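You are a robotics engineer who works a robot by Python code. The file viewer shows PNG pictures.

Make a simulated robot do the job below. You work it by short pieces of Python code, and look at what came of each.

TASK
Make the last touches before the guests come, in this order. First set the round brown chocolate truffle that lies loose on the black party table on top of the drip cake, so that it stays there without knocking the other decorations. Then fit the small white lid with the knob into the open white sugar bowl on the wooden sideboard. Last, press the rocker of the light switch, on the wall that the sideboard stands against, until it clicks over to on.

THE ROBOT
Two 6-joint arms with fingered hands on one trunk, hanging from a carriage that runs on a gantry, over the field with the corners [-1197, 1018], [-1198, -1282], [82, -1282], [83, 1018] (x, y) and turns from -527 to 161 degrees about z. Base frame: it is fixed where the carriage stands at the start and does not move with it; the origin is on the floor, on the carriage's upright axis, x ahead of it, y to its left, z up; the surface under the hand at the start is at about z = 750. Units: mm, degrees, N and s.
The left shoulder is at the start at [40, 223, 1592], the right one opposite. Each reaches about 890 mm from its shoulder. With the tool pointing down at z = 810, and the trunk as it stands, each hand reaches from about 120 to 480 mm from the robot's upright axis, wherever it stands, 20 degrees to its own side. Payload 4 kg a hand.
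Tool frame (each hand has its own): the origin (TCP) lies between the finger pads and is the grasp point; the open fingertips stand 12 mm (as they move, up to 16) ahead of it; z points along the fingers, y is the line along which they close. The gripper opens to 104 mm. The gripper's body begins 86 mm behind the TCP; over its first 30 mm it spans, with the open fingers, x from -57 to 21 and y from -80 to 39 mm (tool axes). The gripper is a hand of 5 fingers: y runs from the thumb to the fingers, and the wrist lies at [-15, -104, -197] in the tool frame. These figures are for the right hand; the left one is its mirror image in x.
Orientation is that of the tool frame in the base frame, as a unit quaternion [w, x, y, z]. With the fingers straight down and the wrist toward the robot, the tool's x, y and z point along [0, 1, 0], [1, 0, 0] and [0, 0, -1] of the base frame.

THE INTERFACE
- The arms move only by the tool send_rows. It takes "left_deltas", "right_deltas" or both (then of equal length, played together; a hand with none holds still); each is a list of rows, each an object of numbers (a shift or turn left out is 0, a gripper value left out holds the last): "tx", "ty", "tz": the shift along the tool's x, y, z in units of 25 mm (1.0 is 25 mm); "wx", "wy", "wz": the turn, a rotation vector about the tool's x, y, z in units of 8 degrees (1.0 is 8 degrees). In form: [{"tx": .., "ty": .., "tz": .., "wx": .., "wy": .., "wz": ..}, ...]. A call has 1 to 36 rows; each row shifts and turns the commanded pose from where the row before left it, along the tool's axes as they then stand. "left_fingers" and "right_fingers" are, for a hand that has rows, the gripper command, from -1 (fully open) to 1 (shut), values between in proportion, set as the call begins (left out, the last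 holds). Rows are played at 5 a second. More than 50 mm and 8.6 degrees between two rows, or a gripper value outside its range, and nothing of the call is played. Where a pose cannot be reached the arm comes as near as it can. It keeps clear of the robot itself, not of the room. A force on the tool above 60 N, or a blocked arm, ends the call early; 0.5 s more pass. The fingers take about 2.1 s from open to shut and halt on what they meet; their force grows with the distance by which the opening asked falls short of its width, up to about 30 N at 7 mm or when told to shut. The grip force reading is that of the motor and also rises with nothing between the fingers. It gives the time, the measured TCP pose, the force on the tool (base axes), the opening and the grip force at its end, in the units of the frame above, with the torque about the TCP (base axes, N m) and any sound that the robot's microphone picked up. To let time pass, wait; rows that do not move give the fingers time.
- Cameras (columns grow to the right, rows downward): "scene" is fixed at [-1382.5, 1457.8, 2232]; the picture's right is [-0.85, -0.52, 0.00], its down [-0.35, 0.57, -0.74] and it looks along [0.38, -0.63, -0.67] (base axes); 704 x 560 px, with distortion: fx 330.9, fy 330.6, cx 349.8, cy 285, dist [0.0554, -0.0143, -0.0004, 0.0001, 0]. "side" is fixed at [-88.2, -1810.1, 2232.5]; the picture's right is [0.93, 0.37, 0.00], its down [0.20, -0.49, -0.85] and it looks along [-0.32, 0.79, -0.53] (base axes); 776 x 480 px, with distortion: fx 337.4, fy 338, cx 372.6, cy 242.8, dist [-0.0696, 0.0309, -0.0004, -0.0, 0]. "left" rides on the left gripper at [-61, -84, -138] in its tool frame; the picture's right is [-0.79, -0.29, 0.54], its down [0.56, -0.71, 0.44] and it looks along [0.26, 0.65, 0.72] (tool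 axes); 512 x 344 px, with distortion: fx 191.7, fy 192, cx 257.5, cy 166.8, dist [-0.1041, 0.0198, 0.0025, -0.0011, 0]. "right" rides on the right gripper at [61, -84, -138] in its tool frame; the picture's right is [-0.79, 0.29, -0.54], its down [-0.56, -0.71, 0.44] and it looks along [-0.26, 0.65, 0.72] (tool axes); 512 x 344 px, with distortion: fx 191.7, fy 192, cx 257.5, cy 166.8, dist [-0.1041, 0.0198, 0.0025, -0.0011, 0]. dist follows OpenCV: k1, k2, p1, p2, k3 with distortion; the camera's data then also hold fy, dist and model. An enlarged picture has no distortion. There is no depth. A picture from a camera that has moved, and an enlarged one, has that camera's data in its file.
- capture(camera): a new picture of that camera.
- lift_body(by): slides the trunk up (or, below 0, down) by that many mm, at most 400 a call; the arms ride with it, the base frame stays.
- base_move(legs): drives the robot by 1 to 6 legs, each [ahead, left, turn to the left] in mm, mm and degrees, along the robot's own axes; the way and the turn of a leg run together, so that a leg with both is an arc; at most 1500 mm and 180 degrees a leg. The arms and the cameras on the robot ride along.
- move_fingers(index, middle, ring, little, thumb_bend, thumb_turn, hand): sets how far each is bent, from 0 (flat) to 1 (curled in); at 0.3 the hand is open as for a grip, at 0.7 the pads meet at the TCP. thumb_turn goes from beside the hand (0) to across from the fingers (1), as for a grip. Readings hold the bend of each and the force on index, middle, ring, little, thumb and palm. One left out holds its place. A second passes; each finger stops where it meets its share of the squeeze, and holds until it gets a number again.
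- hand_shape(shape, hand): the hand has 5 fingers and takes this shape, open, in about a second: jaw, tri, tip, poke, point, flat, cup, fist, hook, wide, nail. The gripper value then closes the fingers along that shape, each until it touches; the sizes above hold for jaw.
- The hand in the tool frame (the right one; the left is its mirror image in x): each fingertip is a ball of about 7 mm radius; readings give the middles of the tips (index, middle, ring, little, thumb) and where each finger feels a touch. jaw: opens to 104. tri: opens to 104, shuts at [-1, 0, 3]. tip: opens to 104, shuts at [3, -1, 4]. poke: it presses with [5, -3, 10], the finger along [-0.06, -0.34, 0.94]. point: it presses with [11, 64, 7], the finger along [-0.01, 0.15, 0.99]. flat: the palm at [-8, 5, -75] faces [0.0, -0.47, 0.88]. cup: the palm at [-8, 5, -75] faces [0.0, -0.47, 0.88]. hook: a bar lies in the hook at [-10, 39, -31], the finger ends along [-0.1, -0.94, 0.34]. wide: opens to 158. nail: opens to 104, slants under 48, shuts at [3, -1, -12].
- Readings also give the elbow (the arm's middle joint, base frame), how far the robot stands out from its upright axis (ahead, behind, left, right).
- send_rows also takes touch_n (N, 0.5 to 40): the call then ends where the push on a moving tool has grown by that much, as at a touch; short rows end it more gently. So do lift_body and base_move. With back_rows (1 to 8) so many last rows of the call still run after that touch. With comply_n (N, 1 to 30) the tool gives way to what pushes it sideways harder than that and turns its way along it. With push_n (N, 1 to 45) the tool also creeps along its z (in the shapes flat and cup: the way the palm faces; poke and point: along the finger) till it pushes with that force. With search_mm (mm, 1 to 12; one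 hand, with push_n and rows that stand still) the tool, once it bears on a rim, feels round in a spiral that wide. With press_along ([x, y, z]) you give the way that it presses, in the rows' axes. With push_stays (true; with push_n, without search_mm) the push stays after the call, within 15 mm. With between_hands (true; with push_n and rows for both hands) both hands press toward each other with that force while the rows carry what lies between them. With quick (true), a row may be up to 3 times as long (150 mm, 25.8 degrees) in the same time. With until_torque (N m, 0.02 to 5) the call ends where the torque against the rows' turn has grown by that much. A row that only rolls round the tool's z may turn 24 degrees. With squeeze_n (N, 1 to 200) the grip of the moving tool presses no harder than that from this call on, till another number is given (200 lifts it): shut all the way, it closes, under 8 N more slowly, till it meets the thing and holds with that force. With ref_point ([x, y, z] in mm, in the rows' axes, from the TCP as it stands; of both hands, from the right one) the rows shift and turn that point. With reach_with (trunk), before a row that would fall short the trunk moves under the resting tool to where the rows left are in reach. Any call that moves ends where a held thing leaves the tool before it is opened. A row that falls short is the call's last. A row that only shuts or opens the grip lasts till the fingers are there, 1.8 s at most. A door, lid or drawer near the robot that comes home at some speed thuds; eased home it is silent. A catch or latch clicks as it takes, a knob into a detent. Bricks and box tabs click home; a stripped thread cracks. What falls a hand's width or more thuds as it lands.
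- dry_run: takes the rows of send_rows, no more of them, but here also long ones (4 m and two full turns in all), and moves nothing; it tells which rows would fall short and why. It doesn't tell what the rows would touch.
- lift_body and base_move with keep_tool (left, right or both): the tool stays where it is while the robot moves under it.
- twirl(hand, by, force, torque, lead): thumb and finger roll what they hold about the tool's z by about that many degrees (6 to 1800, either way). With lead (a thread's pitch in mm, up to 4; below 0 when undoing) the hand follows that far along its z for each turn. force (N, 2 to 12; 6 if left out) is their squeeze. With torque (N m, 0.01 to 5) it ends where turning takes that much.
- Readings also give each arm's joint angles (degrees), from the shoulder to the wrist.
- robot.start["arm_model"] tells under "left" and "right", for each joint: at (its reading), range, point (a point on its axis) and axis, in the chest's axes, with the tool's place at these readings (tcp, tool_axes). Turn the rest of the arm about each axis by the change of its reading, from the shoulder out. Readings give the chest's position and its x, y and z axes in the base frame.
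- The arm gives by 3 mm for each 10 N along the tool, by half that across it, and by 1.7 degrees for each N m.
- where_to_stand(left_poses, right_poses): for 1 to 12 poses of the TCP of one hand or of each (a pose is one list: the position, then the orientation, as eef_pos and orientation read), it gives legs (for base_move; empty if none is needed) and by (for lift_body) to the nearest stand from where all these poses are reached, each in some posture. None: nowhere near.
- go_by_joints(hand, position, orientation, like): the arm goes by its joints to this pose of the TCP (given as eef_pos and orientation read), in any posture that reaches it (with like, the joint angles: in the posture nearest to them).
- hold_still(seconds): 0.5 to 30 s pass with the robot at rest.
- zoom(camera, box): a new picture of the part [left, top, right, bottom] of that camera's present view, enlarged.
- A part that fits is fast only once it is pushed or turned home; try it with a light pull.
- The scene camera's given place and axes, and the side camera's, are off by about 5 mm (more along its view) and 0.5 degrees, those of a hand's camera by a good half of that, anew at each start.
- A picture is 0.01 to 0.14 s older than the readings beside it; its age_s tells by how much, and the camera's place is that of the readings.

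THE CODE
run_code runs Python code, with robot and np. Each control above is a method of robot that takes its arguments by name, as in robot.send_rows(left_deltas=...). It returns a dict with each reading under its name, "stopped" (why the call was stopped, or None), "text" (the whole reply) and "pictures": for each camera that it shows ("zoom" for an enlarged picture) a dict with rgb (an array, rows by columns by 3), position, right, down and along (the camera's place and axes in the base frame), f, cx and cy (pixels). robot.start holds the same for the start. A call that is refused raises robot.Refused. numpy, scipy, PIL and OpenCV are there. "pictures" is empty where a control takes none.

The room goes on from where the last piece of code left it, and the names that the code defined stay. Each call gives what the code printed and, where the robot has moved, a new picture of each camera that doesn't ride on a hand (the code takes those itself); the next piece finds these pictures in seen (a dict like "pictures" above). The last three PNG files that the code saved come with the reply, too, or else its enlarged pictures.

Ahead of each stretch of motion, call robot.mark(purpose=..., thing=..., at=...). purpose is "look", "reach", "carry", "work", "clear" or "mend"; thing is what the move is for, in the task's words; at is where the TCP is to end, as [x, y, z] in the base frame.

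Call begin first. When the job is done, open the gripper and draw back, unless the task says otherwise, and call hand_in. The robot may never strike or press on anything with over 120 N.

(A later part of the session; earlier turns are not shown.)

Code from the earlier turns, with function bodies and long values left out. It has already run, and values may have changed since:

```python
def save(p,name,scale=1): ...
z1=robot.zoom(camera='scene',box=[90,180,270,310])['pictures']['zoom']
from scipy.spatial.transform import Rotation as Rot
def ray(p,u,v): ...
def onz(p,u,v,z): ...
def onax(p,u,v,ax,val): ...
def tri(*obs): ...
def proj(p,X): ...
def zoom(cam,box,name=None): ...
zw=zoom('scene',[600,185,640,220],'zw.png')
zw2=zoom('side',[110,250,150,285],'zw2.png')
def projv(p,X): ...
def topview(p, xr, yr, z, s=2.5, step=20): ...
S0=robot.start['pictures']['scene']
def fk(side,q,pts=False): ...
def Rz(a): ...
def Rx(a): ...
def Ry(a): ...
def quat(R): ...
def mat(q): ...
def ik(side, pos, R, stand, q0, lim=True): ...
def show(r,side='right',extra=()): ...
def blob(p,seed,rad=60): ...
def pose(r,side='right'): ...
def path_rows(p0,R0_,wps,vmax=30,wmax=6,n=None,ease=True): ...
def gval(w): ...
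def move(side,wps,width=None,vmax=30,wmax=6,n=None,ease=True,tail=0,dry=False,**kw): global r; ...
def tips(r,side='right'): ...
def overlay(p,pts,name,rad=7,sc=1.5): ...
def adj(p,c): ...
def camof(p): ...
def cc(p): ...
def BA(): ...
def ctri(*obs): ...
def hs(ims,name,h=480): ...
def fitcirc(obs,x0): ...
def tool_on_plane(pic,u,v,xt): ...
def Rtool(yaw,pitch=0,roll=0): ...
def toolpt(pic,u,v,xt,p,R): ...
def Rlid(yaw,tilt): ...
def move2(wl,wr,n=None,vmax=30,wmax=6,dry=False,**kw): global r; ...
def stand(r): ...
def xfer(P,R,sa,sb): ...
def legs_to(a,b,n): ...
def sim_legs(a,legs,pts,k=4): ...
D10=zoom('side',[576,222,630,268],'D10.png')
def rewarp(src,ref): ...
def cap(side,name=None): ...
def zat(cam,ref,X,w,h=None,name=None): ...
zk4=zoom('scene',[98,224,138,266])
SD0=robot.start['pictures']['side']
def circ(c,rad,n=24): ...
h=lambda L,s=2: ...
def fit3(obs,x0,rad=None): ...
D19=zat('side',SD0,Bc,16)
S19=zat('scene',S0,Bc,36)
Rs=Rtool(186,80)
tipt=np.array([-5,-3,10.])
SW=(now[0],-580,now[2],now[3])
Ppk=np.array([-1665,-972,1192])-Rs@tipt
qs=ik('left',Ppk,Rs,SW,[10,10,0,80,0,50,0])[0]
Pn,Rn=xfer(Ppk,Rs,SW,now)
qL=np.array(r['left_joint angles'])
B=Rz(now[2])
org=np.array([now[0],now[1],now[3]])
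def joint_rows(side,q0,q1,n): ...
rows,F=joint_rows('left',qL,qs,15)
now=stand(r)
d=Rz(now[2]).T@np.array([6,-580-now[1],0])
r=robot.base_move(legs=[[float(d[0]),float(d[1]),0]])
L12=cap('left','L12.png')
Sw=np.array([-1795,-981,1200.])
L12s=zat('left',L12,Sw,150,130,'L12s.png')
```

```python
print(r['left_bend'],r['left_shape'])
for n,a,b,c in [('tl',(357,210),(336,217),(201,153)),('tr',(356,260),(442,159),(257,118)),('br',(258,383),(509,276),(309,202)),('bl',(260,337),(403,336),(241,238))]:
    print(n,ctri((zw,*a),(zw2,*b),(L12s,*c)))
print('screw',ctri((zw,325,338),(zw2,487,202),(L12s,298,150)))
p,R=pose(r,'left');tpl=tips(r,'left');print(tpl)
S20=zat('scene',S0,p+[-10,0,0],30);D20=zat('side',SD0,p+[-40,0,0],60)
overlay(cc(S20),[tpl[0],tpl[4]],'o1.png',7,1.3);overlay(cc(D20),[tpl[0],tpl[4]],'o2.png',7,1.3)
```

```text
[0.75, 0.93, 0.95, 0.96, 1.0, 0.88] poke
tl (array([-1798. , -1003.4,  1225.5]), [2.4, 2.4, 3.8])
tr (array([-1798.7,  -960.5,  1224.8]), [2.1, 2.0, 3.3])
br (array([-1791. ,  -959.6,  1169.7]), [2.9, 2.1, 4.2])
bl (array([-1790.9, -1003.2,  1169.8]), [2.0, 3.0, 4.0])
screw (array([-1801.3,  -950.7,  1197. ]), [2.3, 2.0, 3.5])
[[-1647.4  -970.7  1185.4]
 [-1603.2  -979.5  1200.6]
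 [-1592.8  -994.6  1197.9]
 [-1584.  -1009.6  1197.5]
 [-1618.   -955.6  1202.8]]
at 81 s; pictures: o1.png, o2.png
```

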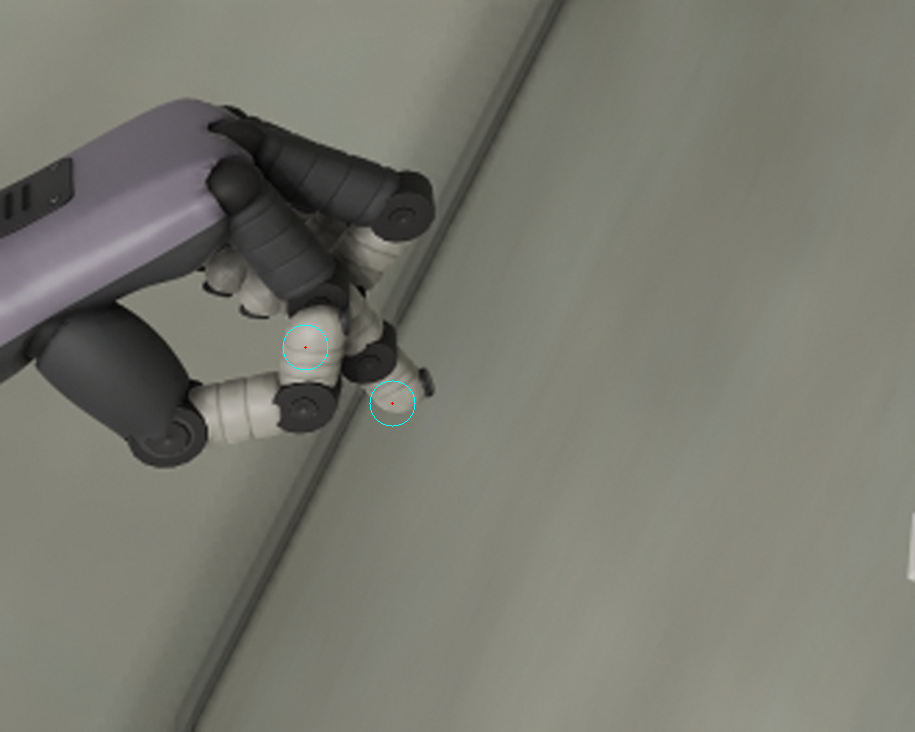

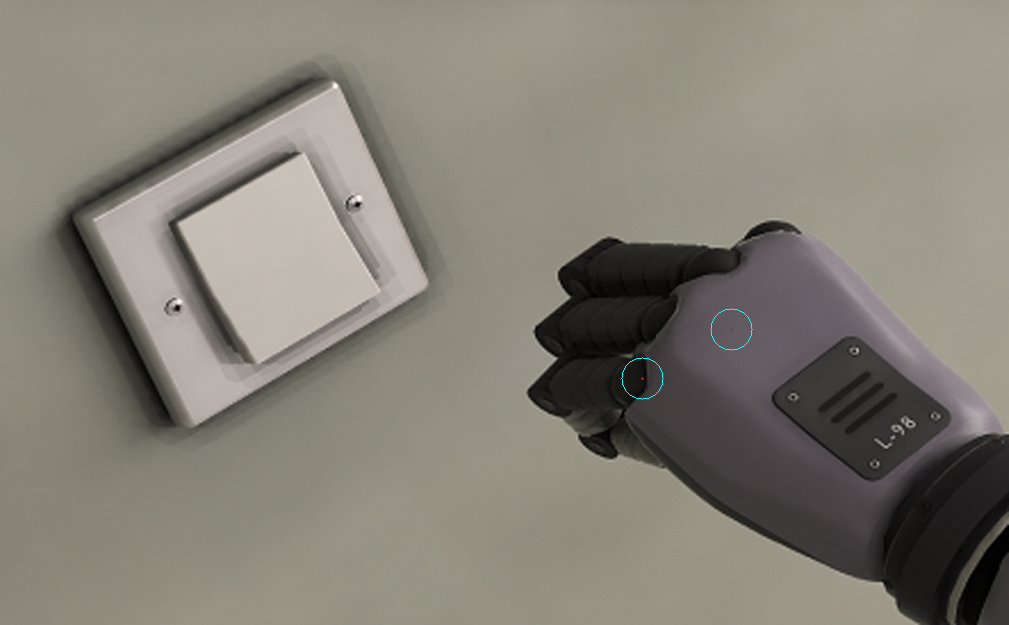

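```python
ft=np.array(r['left_fingertips'][0]);p,R=pose(r,'left')
T1=np.array([-1765,-981,1181.])-R@ft
move('left',[(T1,R)],vmax=25)
show(r,'left',['fingertips']);tpl=tips(r,'left');print(tpl[0])
L13=cap('left');L13s=zat('left',L13,Sw,170,140)
S21=zat('scene',S0,Sw+[20,0,0],30);D21=zat('side',SD0,Sw+[20,0,0],50)
overlay(cc(L13s),[tpl[0],[-1792.5,-981,1181]],'o1.png',[7,1],1.6);overlay(cc(S21),[tpl[0],[-1792.5,-981,1181]],'o2.png',[7,1],1.2);overlay(cc(D21),[tpl[0],[-1792.5,-981,1181]],'o3.png',[7,1],1.2)
```

```text
stopped: None clock 83.1
  eef_pos [-1768.9, -983.9, 1191.9]
  orientation [0.476, 0.571, -0.512, -0.43]
  ft_force [-0.2, 0.6, 0.2]
  ft_torque [-0.03, -0.04, 0.04]
  width 0.0
  gripper_force 0.0
  finger forces [0.1, 0.1, 0.0, 0.1, 0.0, 0.0]
  joint angles [16.6, 2.0, 0.0, 54.6, -8.0, 46.4, 11.0]
  fingertips [[-3.4, -11.7, -1.8], [10.0, -4.3, -46.9], [26.1, -8.5, -55.0], [42.0, -10.1, -62.0], [-15.3, -0.1, -35.2]]
  base [-1185.8, -575.4, -167.0] chest [-1184.1, -578.7, 1563.1] [-0.974, -0.2266, 0.0]
[-1765.4  -980.1  1180.7]
at 83 s; pictures: scene, side, o1.png, o2.png, o3.png
```

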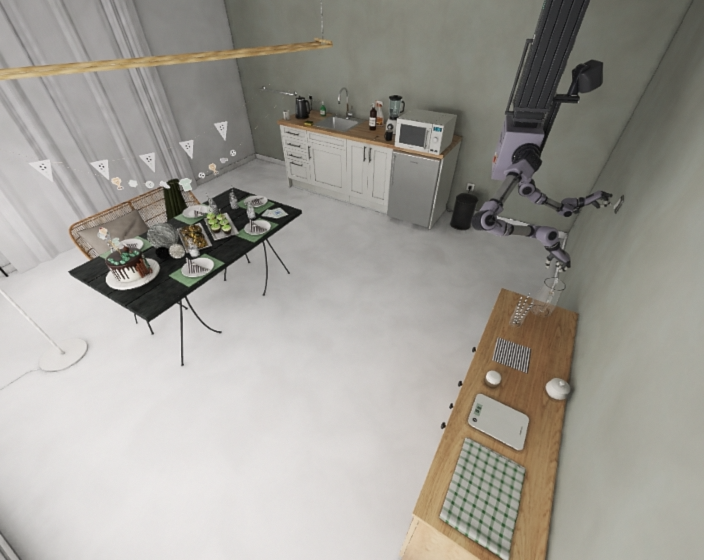

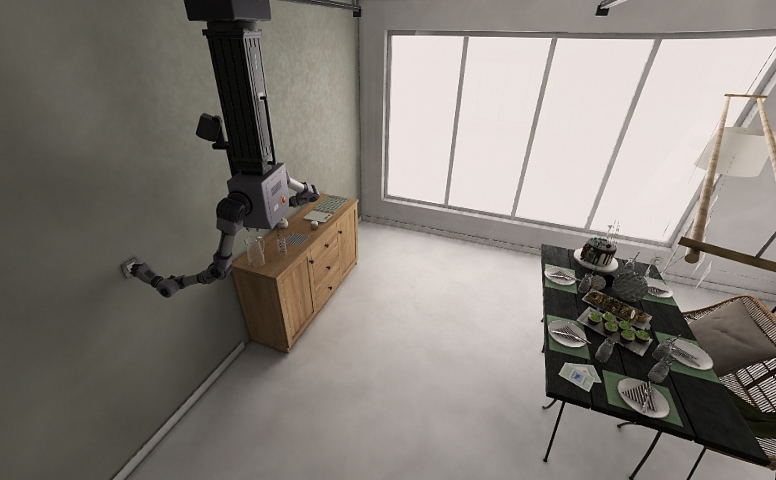

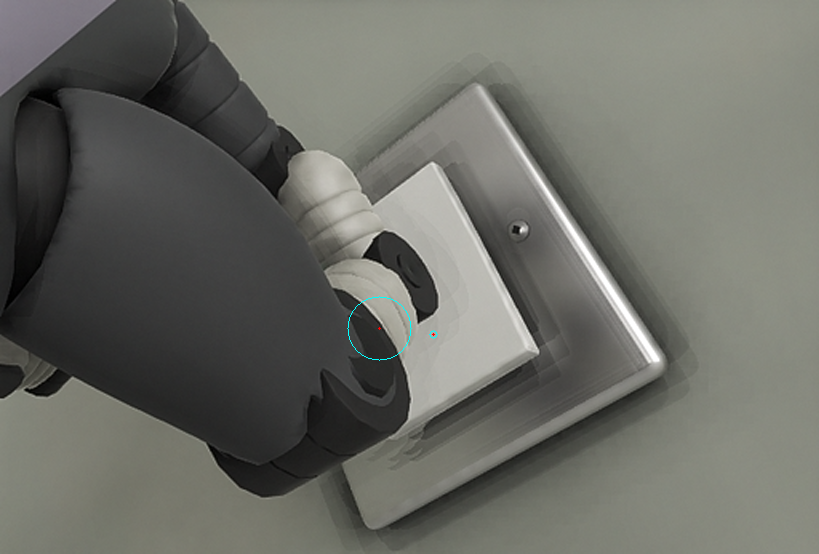

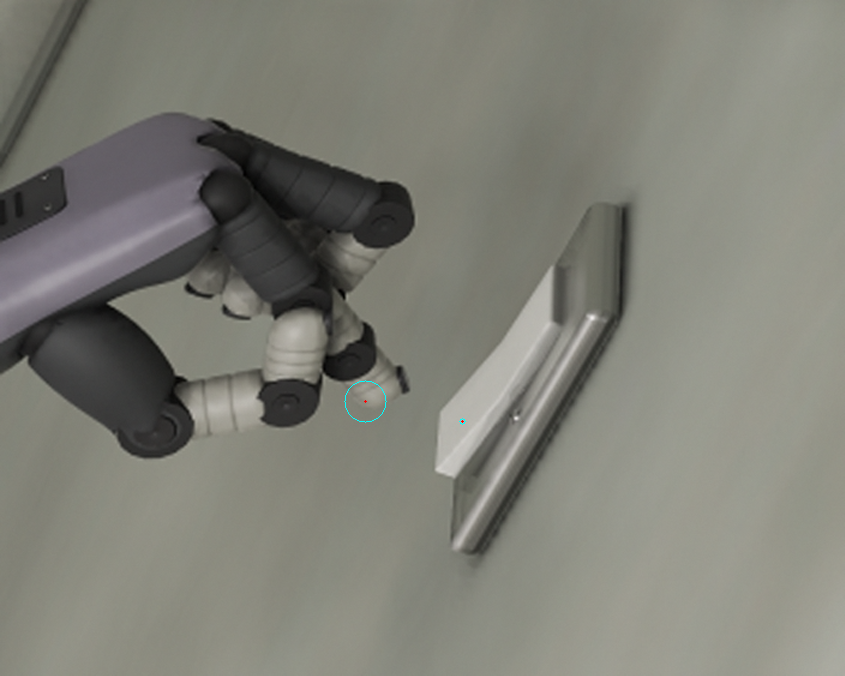

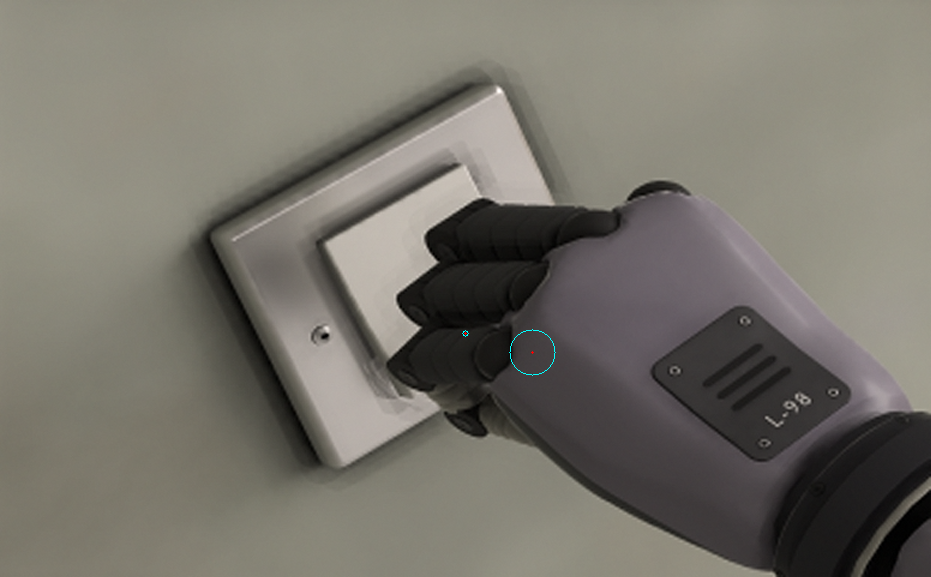

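```python
robot.mark(purpose='work',thing='rocker of the light switch',at=[-1795,-984,1187])
p,R=pose(r,'left')
A1=np.array([-1779,-981,1176.5])-R@ft;A2=np.array([-1801,-981,1176.5])-R@ft
rows,_=path_rows(p,R,[(A1,R)],n=3,ease=False)
rows2,_=path_rows(A1,R,[(A2,R)],n=11,ease=False)
back,_=path_rows(A2,R,[(A2+[30,0,0],R)],n=3,ease=False)
r=robot.send_rows(left_deltas=rows+rows2+back,touch_n=9,back_rows=3)
print(r['text'])
S22=zat('scene',S0,Sw+[20,0,0],30);hs([S21,S22],'cmp.png',563)
L14=cap('left');L14s=zat('left',L14,Sw,170,140,'L14s.png')
```

```text
clock: 87.0
left_eef_pos: [-1763.0, -984.3, 1189.6]
left_orientation: [0.476, 0.571, -0.512, -0.43]
left_ft_force: [0.7, 0.5, -0.2]
left_ft_torque: [0.02, -0.02, -0.01]
left_width: 0.0
left_gripper_force: 0.1
left_shape: poke
left_bend: [0.61, 0.93, 0.95, 0.96, 1.0, 1.0]
left_finger forces: [0.0, 0.0, 0.0, 0.1, 0.0, 0.0]
left_fingertips: [[-6.5, 12.3, 6.7], [10.0, -4.3, -46.9], [26.1, -8.5, -55.0], [42.0, -10.1, -62.0], [-5.9, -2.4, -41.1]]
left_joint angles: [15.6, 2.2, 0.0, 55.3, -7.9, 46.6, 11.0]
left_elbow: [-1290.8, -845.9, 1237.1]
right_eef_pos: [-1579.5, -272.7, 1101.9]
right_orientation: [0.0, 0.782, -0.623, -0.001]
right_ft_force: [0.1, 0.5, 0.4]
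right_ft_torque: [-0.03, -0.01, -0.01]
right_width: 42.8
right_gripper_force: 0.0
right_shape: tri
right_bend: [0.54, 0.54, 0.95, 0.96, 0.53, 1.0]
right_finger forces: [0.0, 0.0, 0.0, 0.0, 0.0, 0.1]
right_fingertips: [[8.7, 27.8, 4.4], [-9.7, 27.8, 4.5], [-25.9, -7.0, -55.3], [-41.4, -9.3, -62.6], [0.2, -29.2, 2.7]]
right_joint angles: [-40.3, 45.2, 0.0, 127.2, 12.2, -47.0, 36.2]
right_elbow: [-1198.9, -103.0, 1358.2]
left joints allow a turn about the tool's z of: [180.0, -130.0]
a touch in row 12; it went on from row 15
trunk travel left (down, up): [-736.0, 64.0]
robot x, y, heading: [-1185.9, -575.4, -167.0]
stands out: [672.0, 168.0, 347.0, 547.0]
chest position: [-1184.2, -578.7, 1563.1]
chest axes: [[-0.974, -0.2265, 0.0001], [0.2265, -0.974, 0.0], [0.0001, 0.0, 1.0]]
heard: click
at 87 s; pictures: scene, side, cmp.png, L14s.png
```

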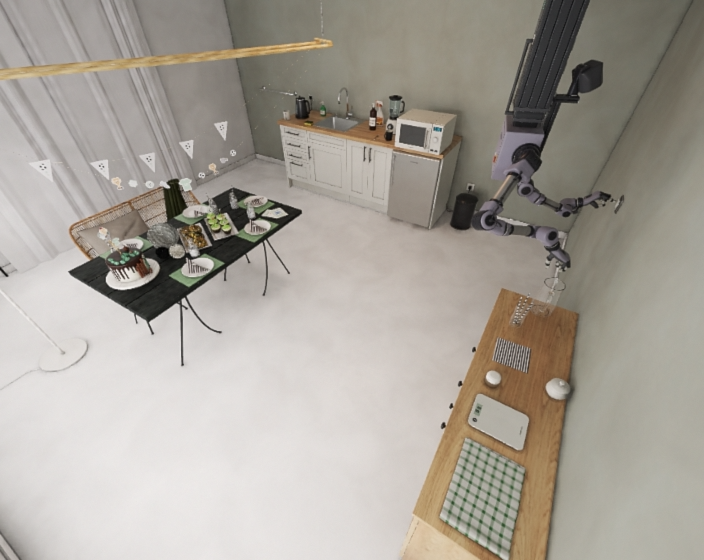

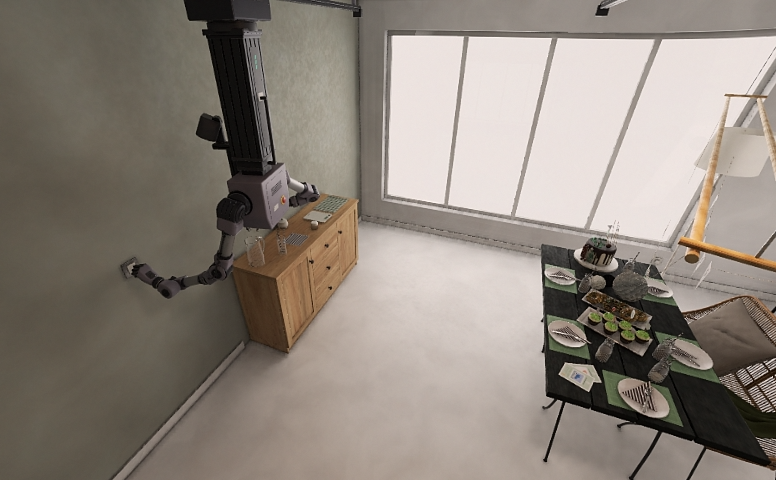

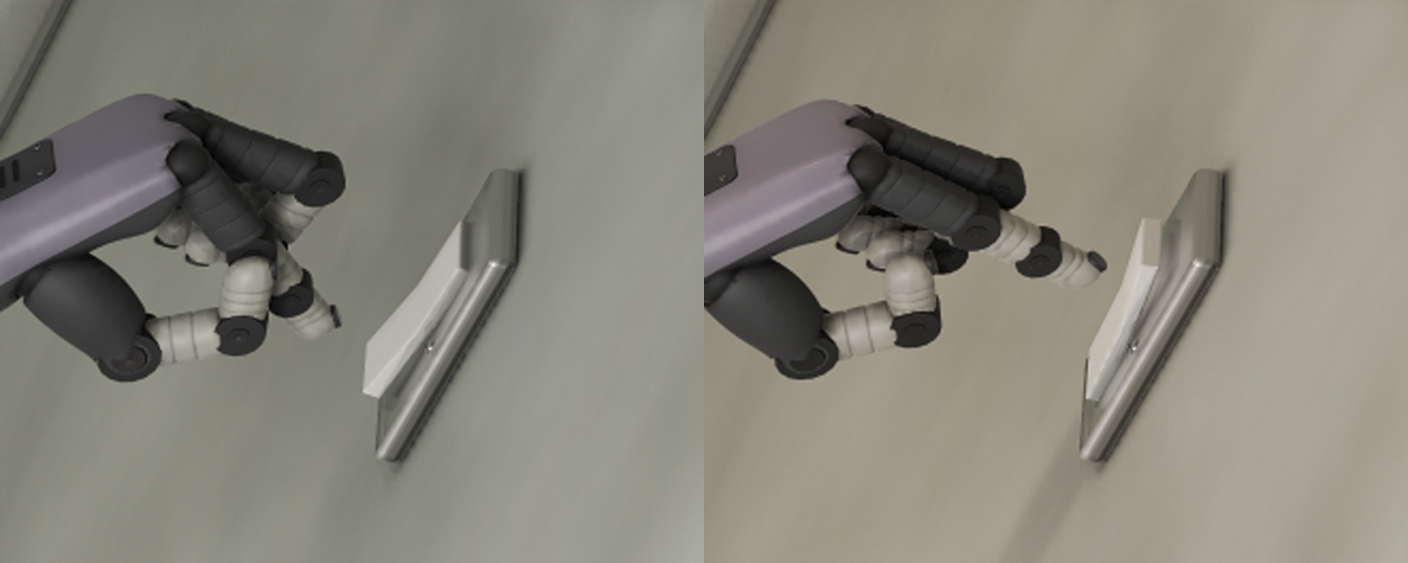

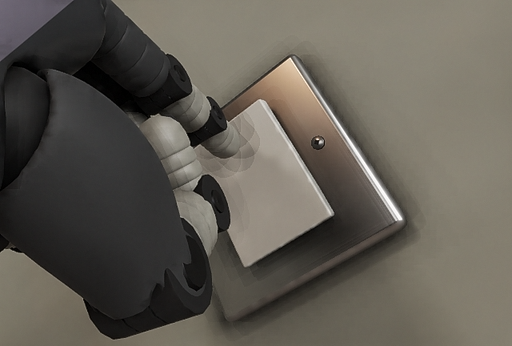

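```python
robot.mark(purpose='clear',thing='rocker of the light switch',at=[-1620,-975,1185])
p,R=pose(r,'left')
rows,_=path_rows(p,R,[((-1620,-975,1185),R)],vmax=30)
r=robot.send_rows(left_deltas=rows,right_deltas=[{'tx':0.0}]*len(rows),right_fingers=-1)
print([ (k,r[k]) for k in r if 'heard' in k],r['stopped'])
r=robot.hand_shape(shape='jaw',hand='left')
show(r,'left');show(r)
f1=zoom('scene',[98,224,158,290]);f2=zoom('side',[576,222,630,268]);hs([f1,f2],'f_cake.png',563)
f3=zoom('scene',[475,268,590,410]);f4=zoom('scene',[600,185,640,220]);hs([f3,f4],'f_side.png',563)
f5=zoom('scene',[90,180,270,310]);hs([z1,f5],'f_table.png',563)
print('truffle',ctri((D10,446,249),(zk4,1157-704,331)))
print('lid',ctri((S19,1183-776,243),(D19,386,203)))
```

```text
[] None
stopped: None clock 89.8
  eef_pos [-1620.0, -976.9, 1185.1]
  orientation [0.476, 0.57, -0.512, -0.432]
  ft_force [-0.8, -0.5, -0.2]
  ft_torque [0.0, 0.02, -0.01]
  width 95.8
  gripper_force 0.0
  finger forces [0.1, 0.0, 0.0, 0.0, 0.0, 0.0]
  joint angles [-9.3, 6.4, 0.0, 83.1, -3.5, 43.7, 11.1]
  base [-1185.8, -575.4, -167.0] chest [-1184.1, -578.7, 1563.1] [-0.974, -0.2266, 0.0]
stopped: None clock 89.8
  eef_pos [-1579.3, -272.7, 1101.9]
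  orientation [0.0, 0.782, -0.623, -0.001]
  ft_force [0.2, -0.7, -0.5]
  ft_torque [-0.02, 0.03, 0.0]
  width 104.0
  gripper_force 0.0
  finger forces [0.0, 0.1, 0.0, 0.0, 0.0, 0.0]
  joint angles [-40.3, 45.2, 0.0, 127.2, 12.2, -47.0, 36.2]
  base [-1185.8, -575.4, -167.0] chest [-1184.1, -578.7, 1563.1] [-0.974, -0.2266, 0.0]
truffle (array([753.7, 703.4, 959.6]), [0.0, 0.0])
lid (array([-1757.9,   266. ,   894.4]), [0.3, 0.3])
at 90 s; pictures: scene, side, f_cake.png, f_side.png, f_table.png
```

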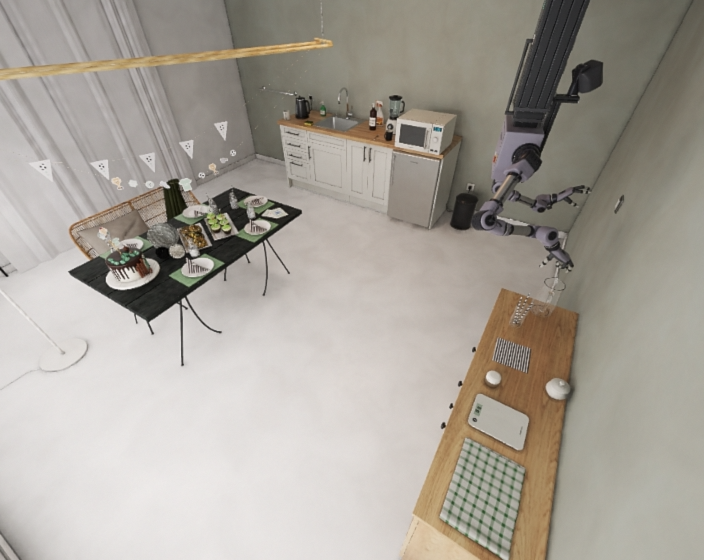

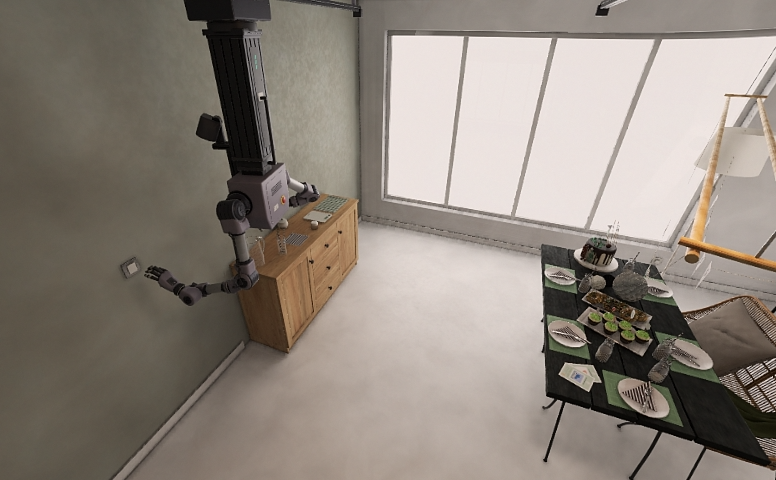

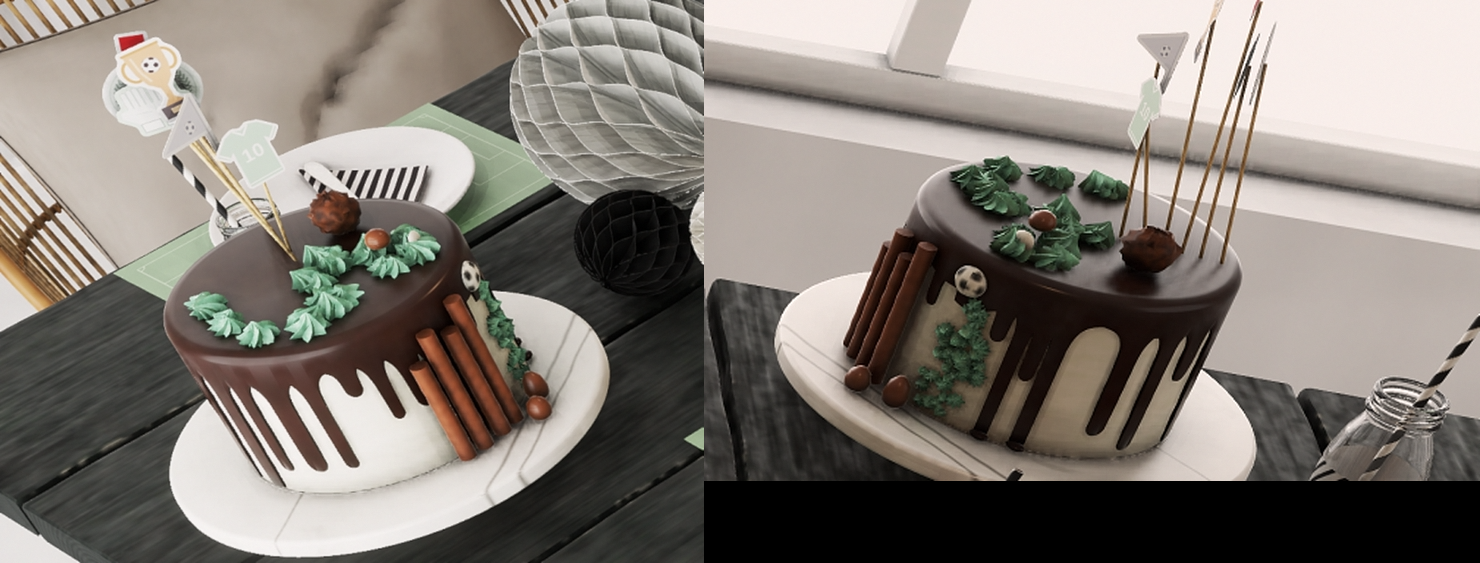

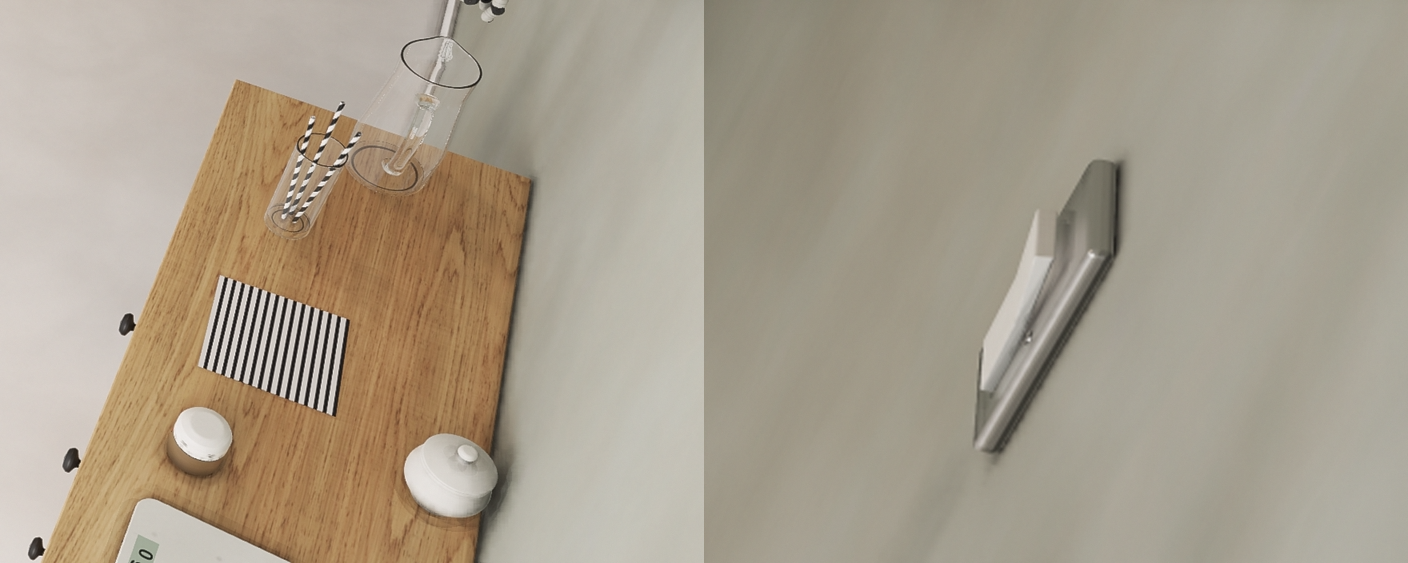

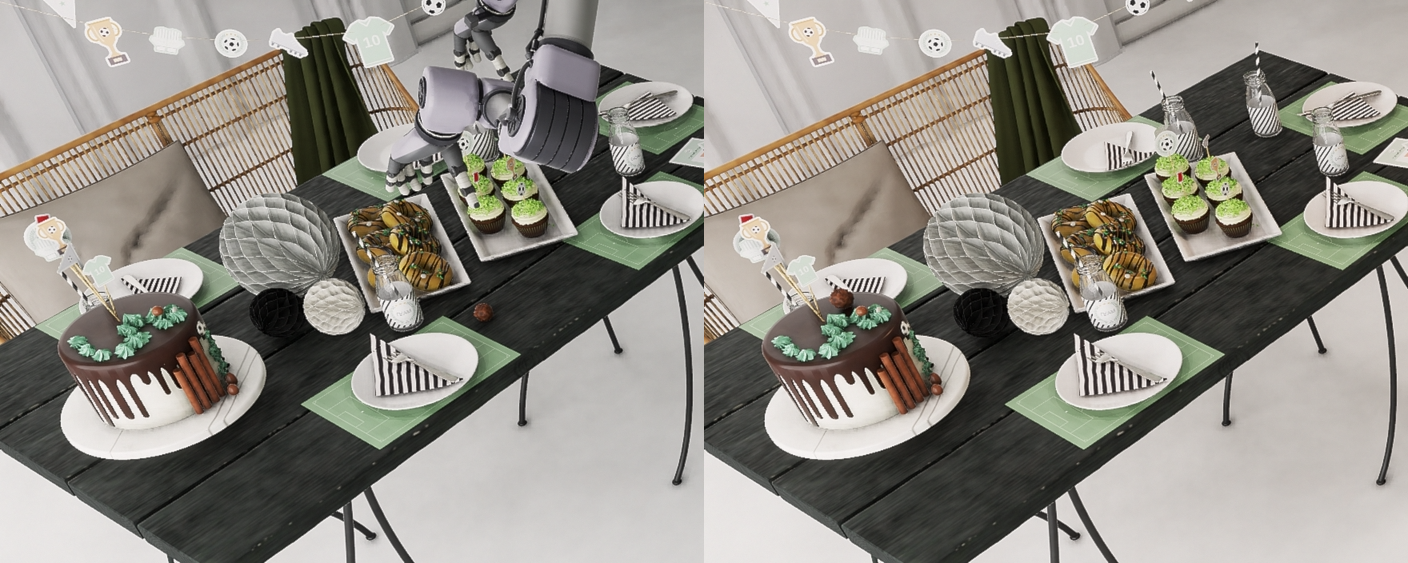

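Request:
hand_in()

```text
Handed in.
```

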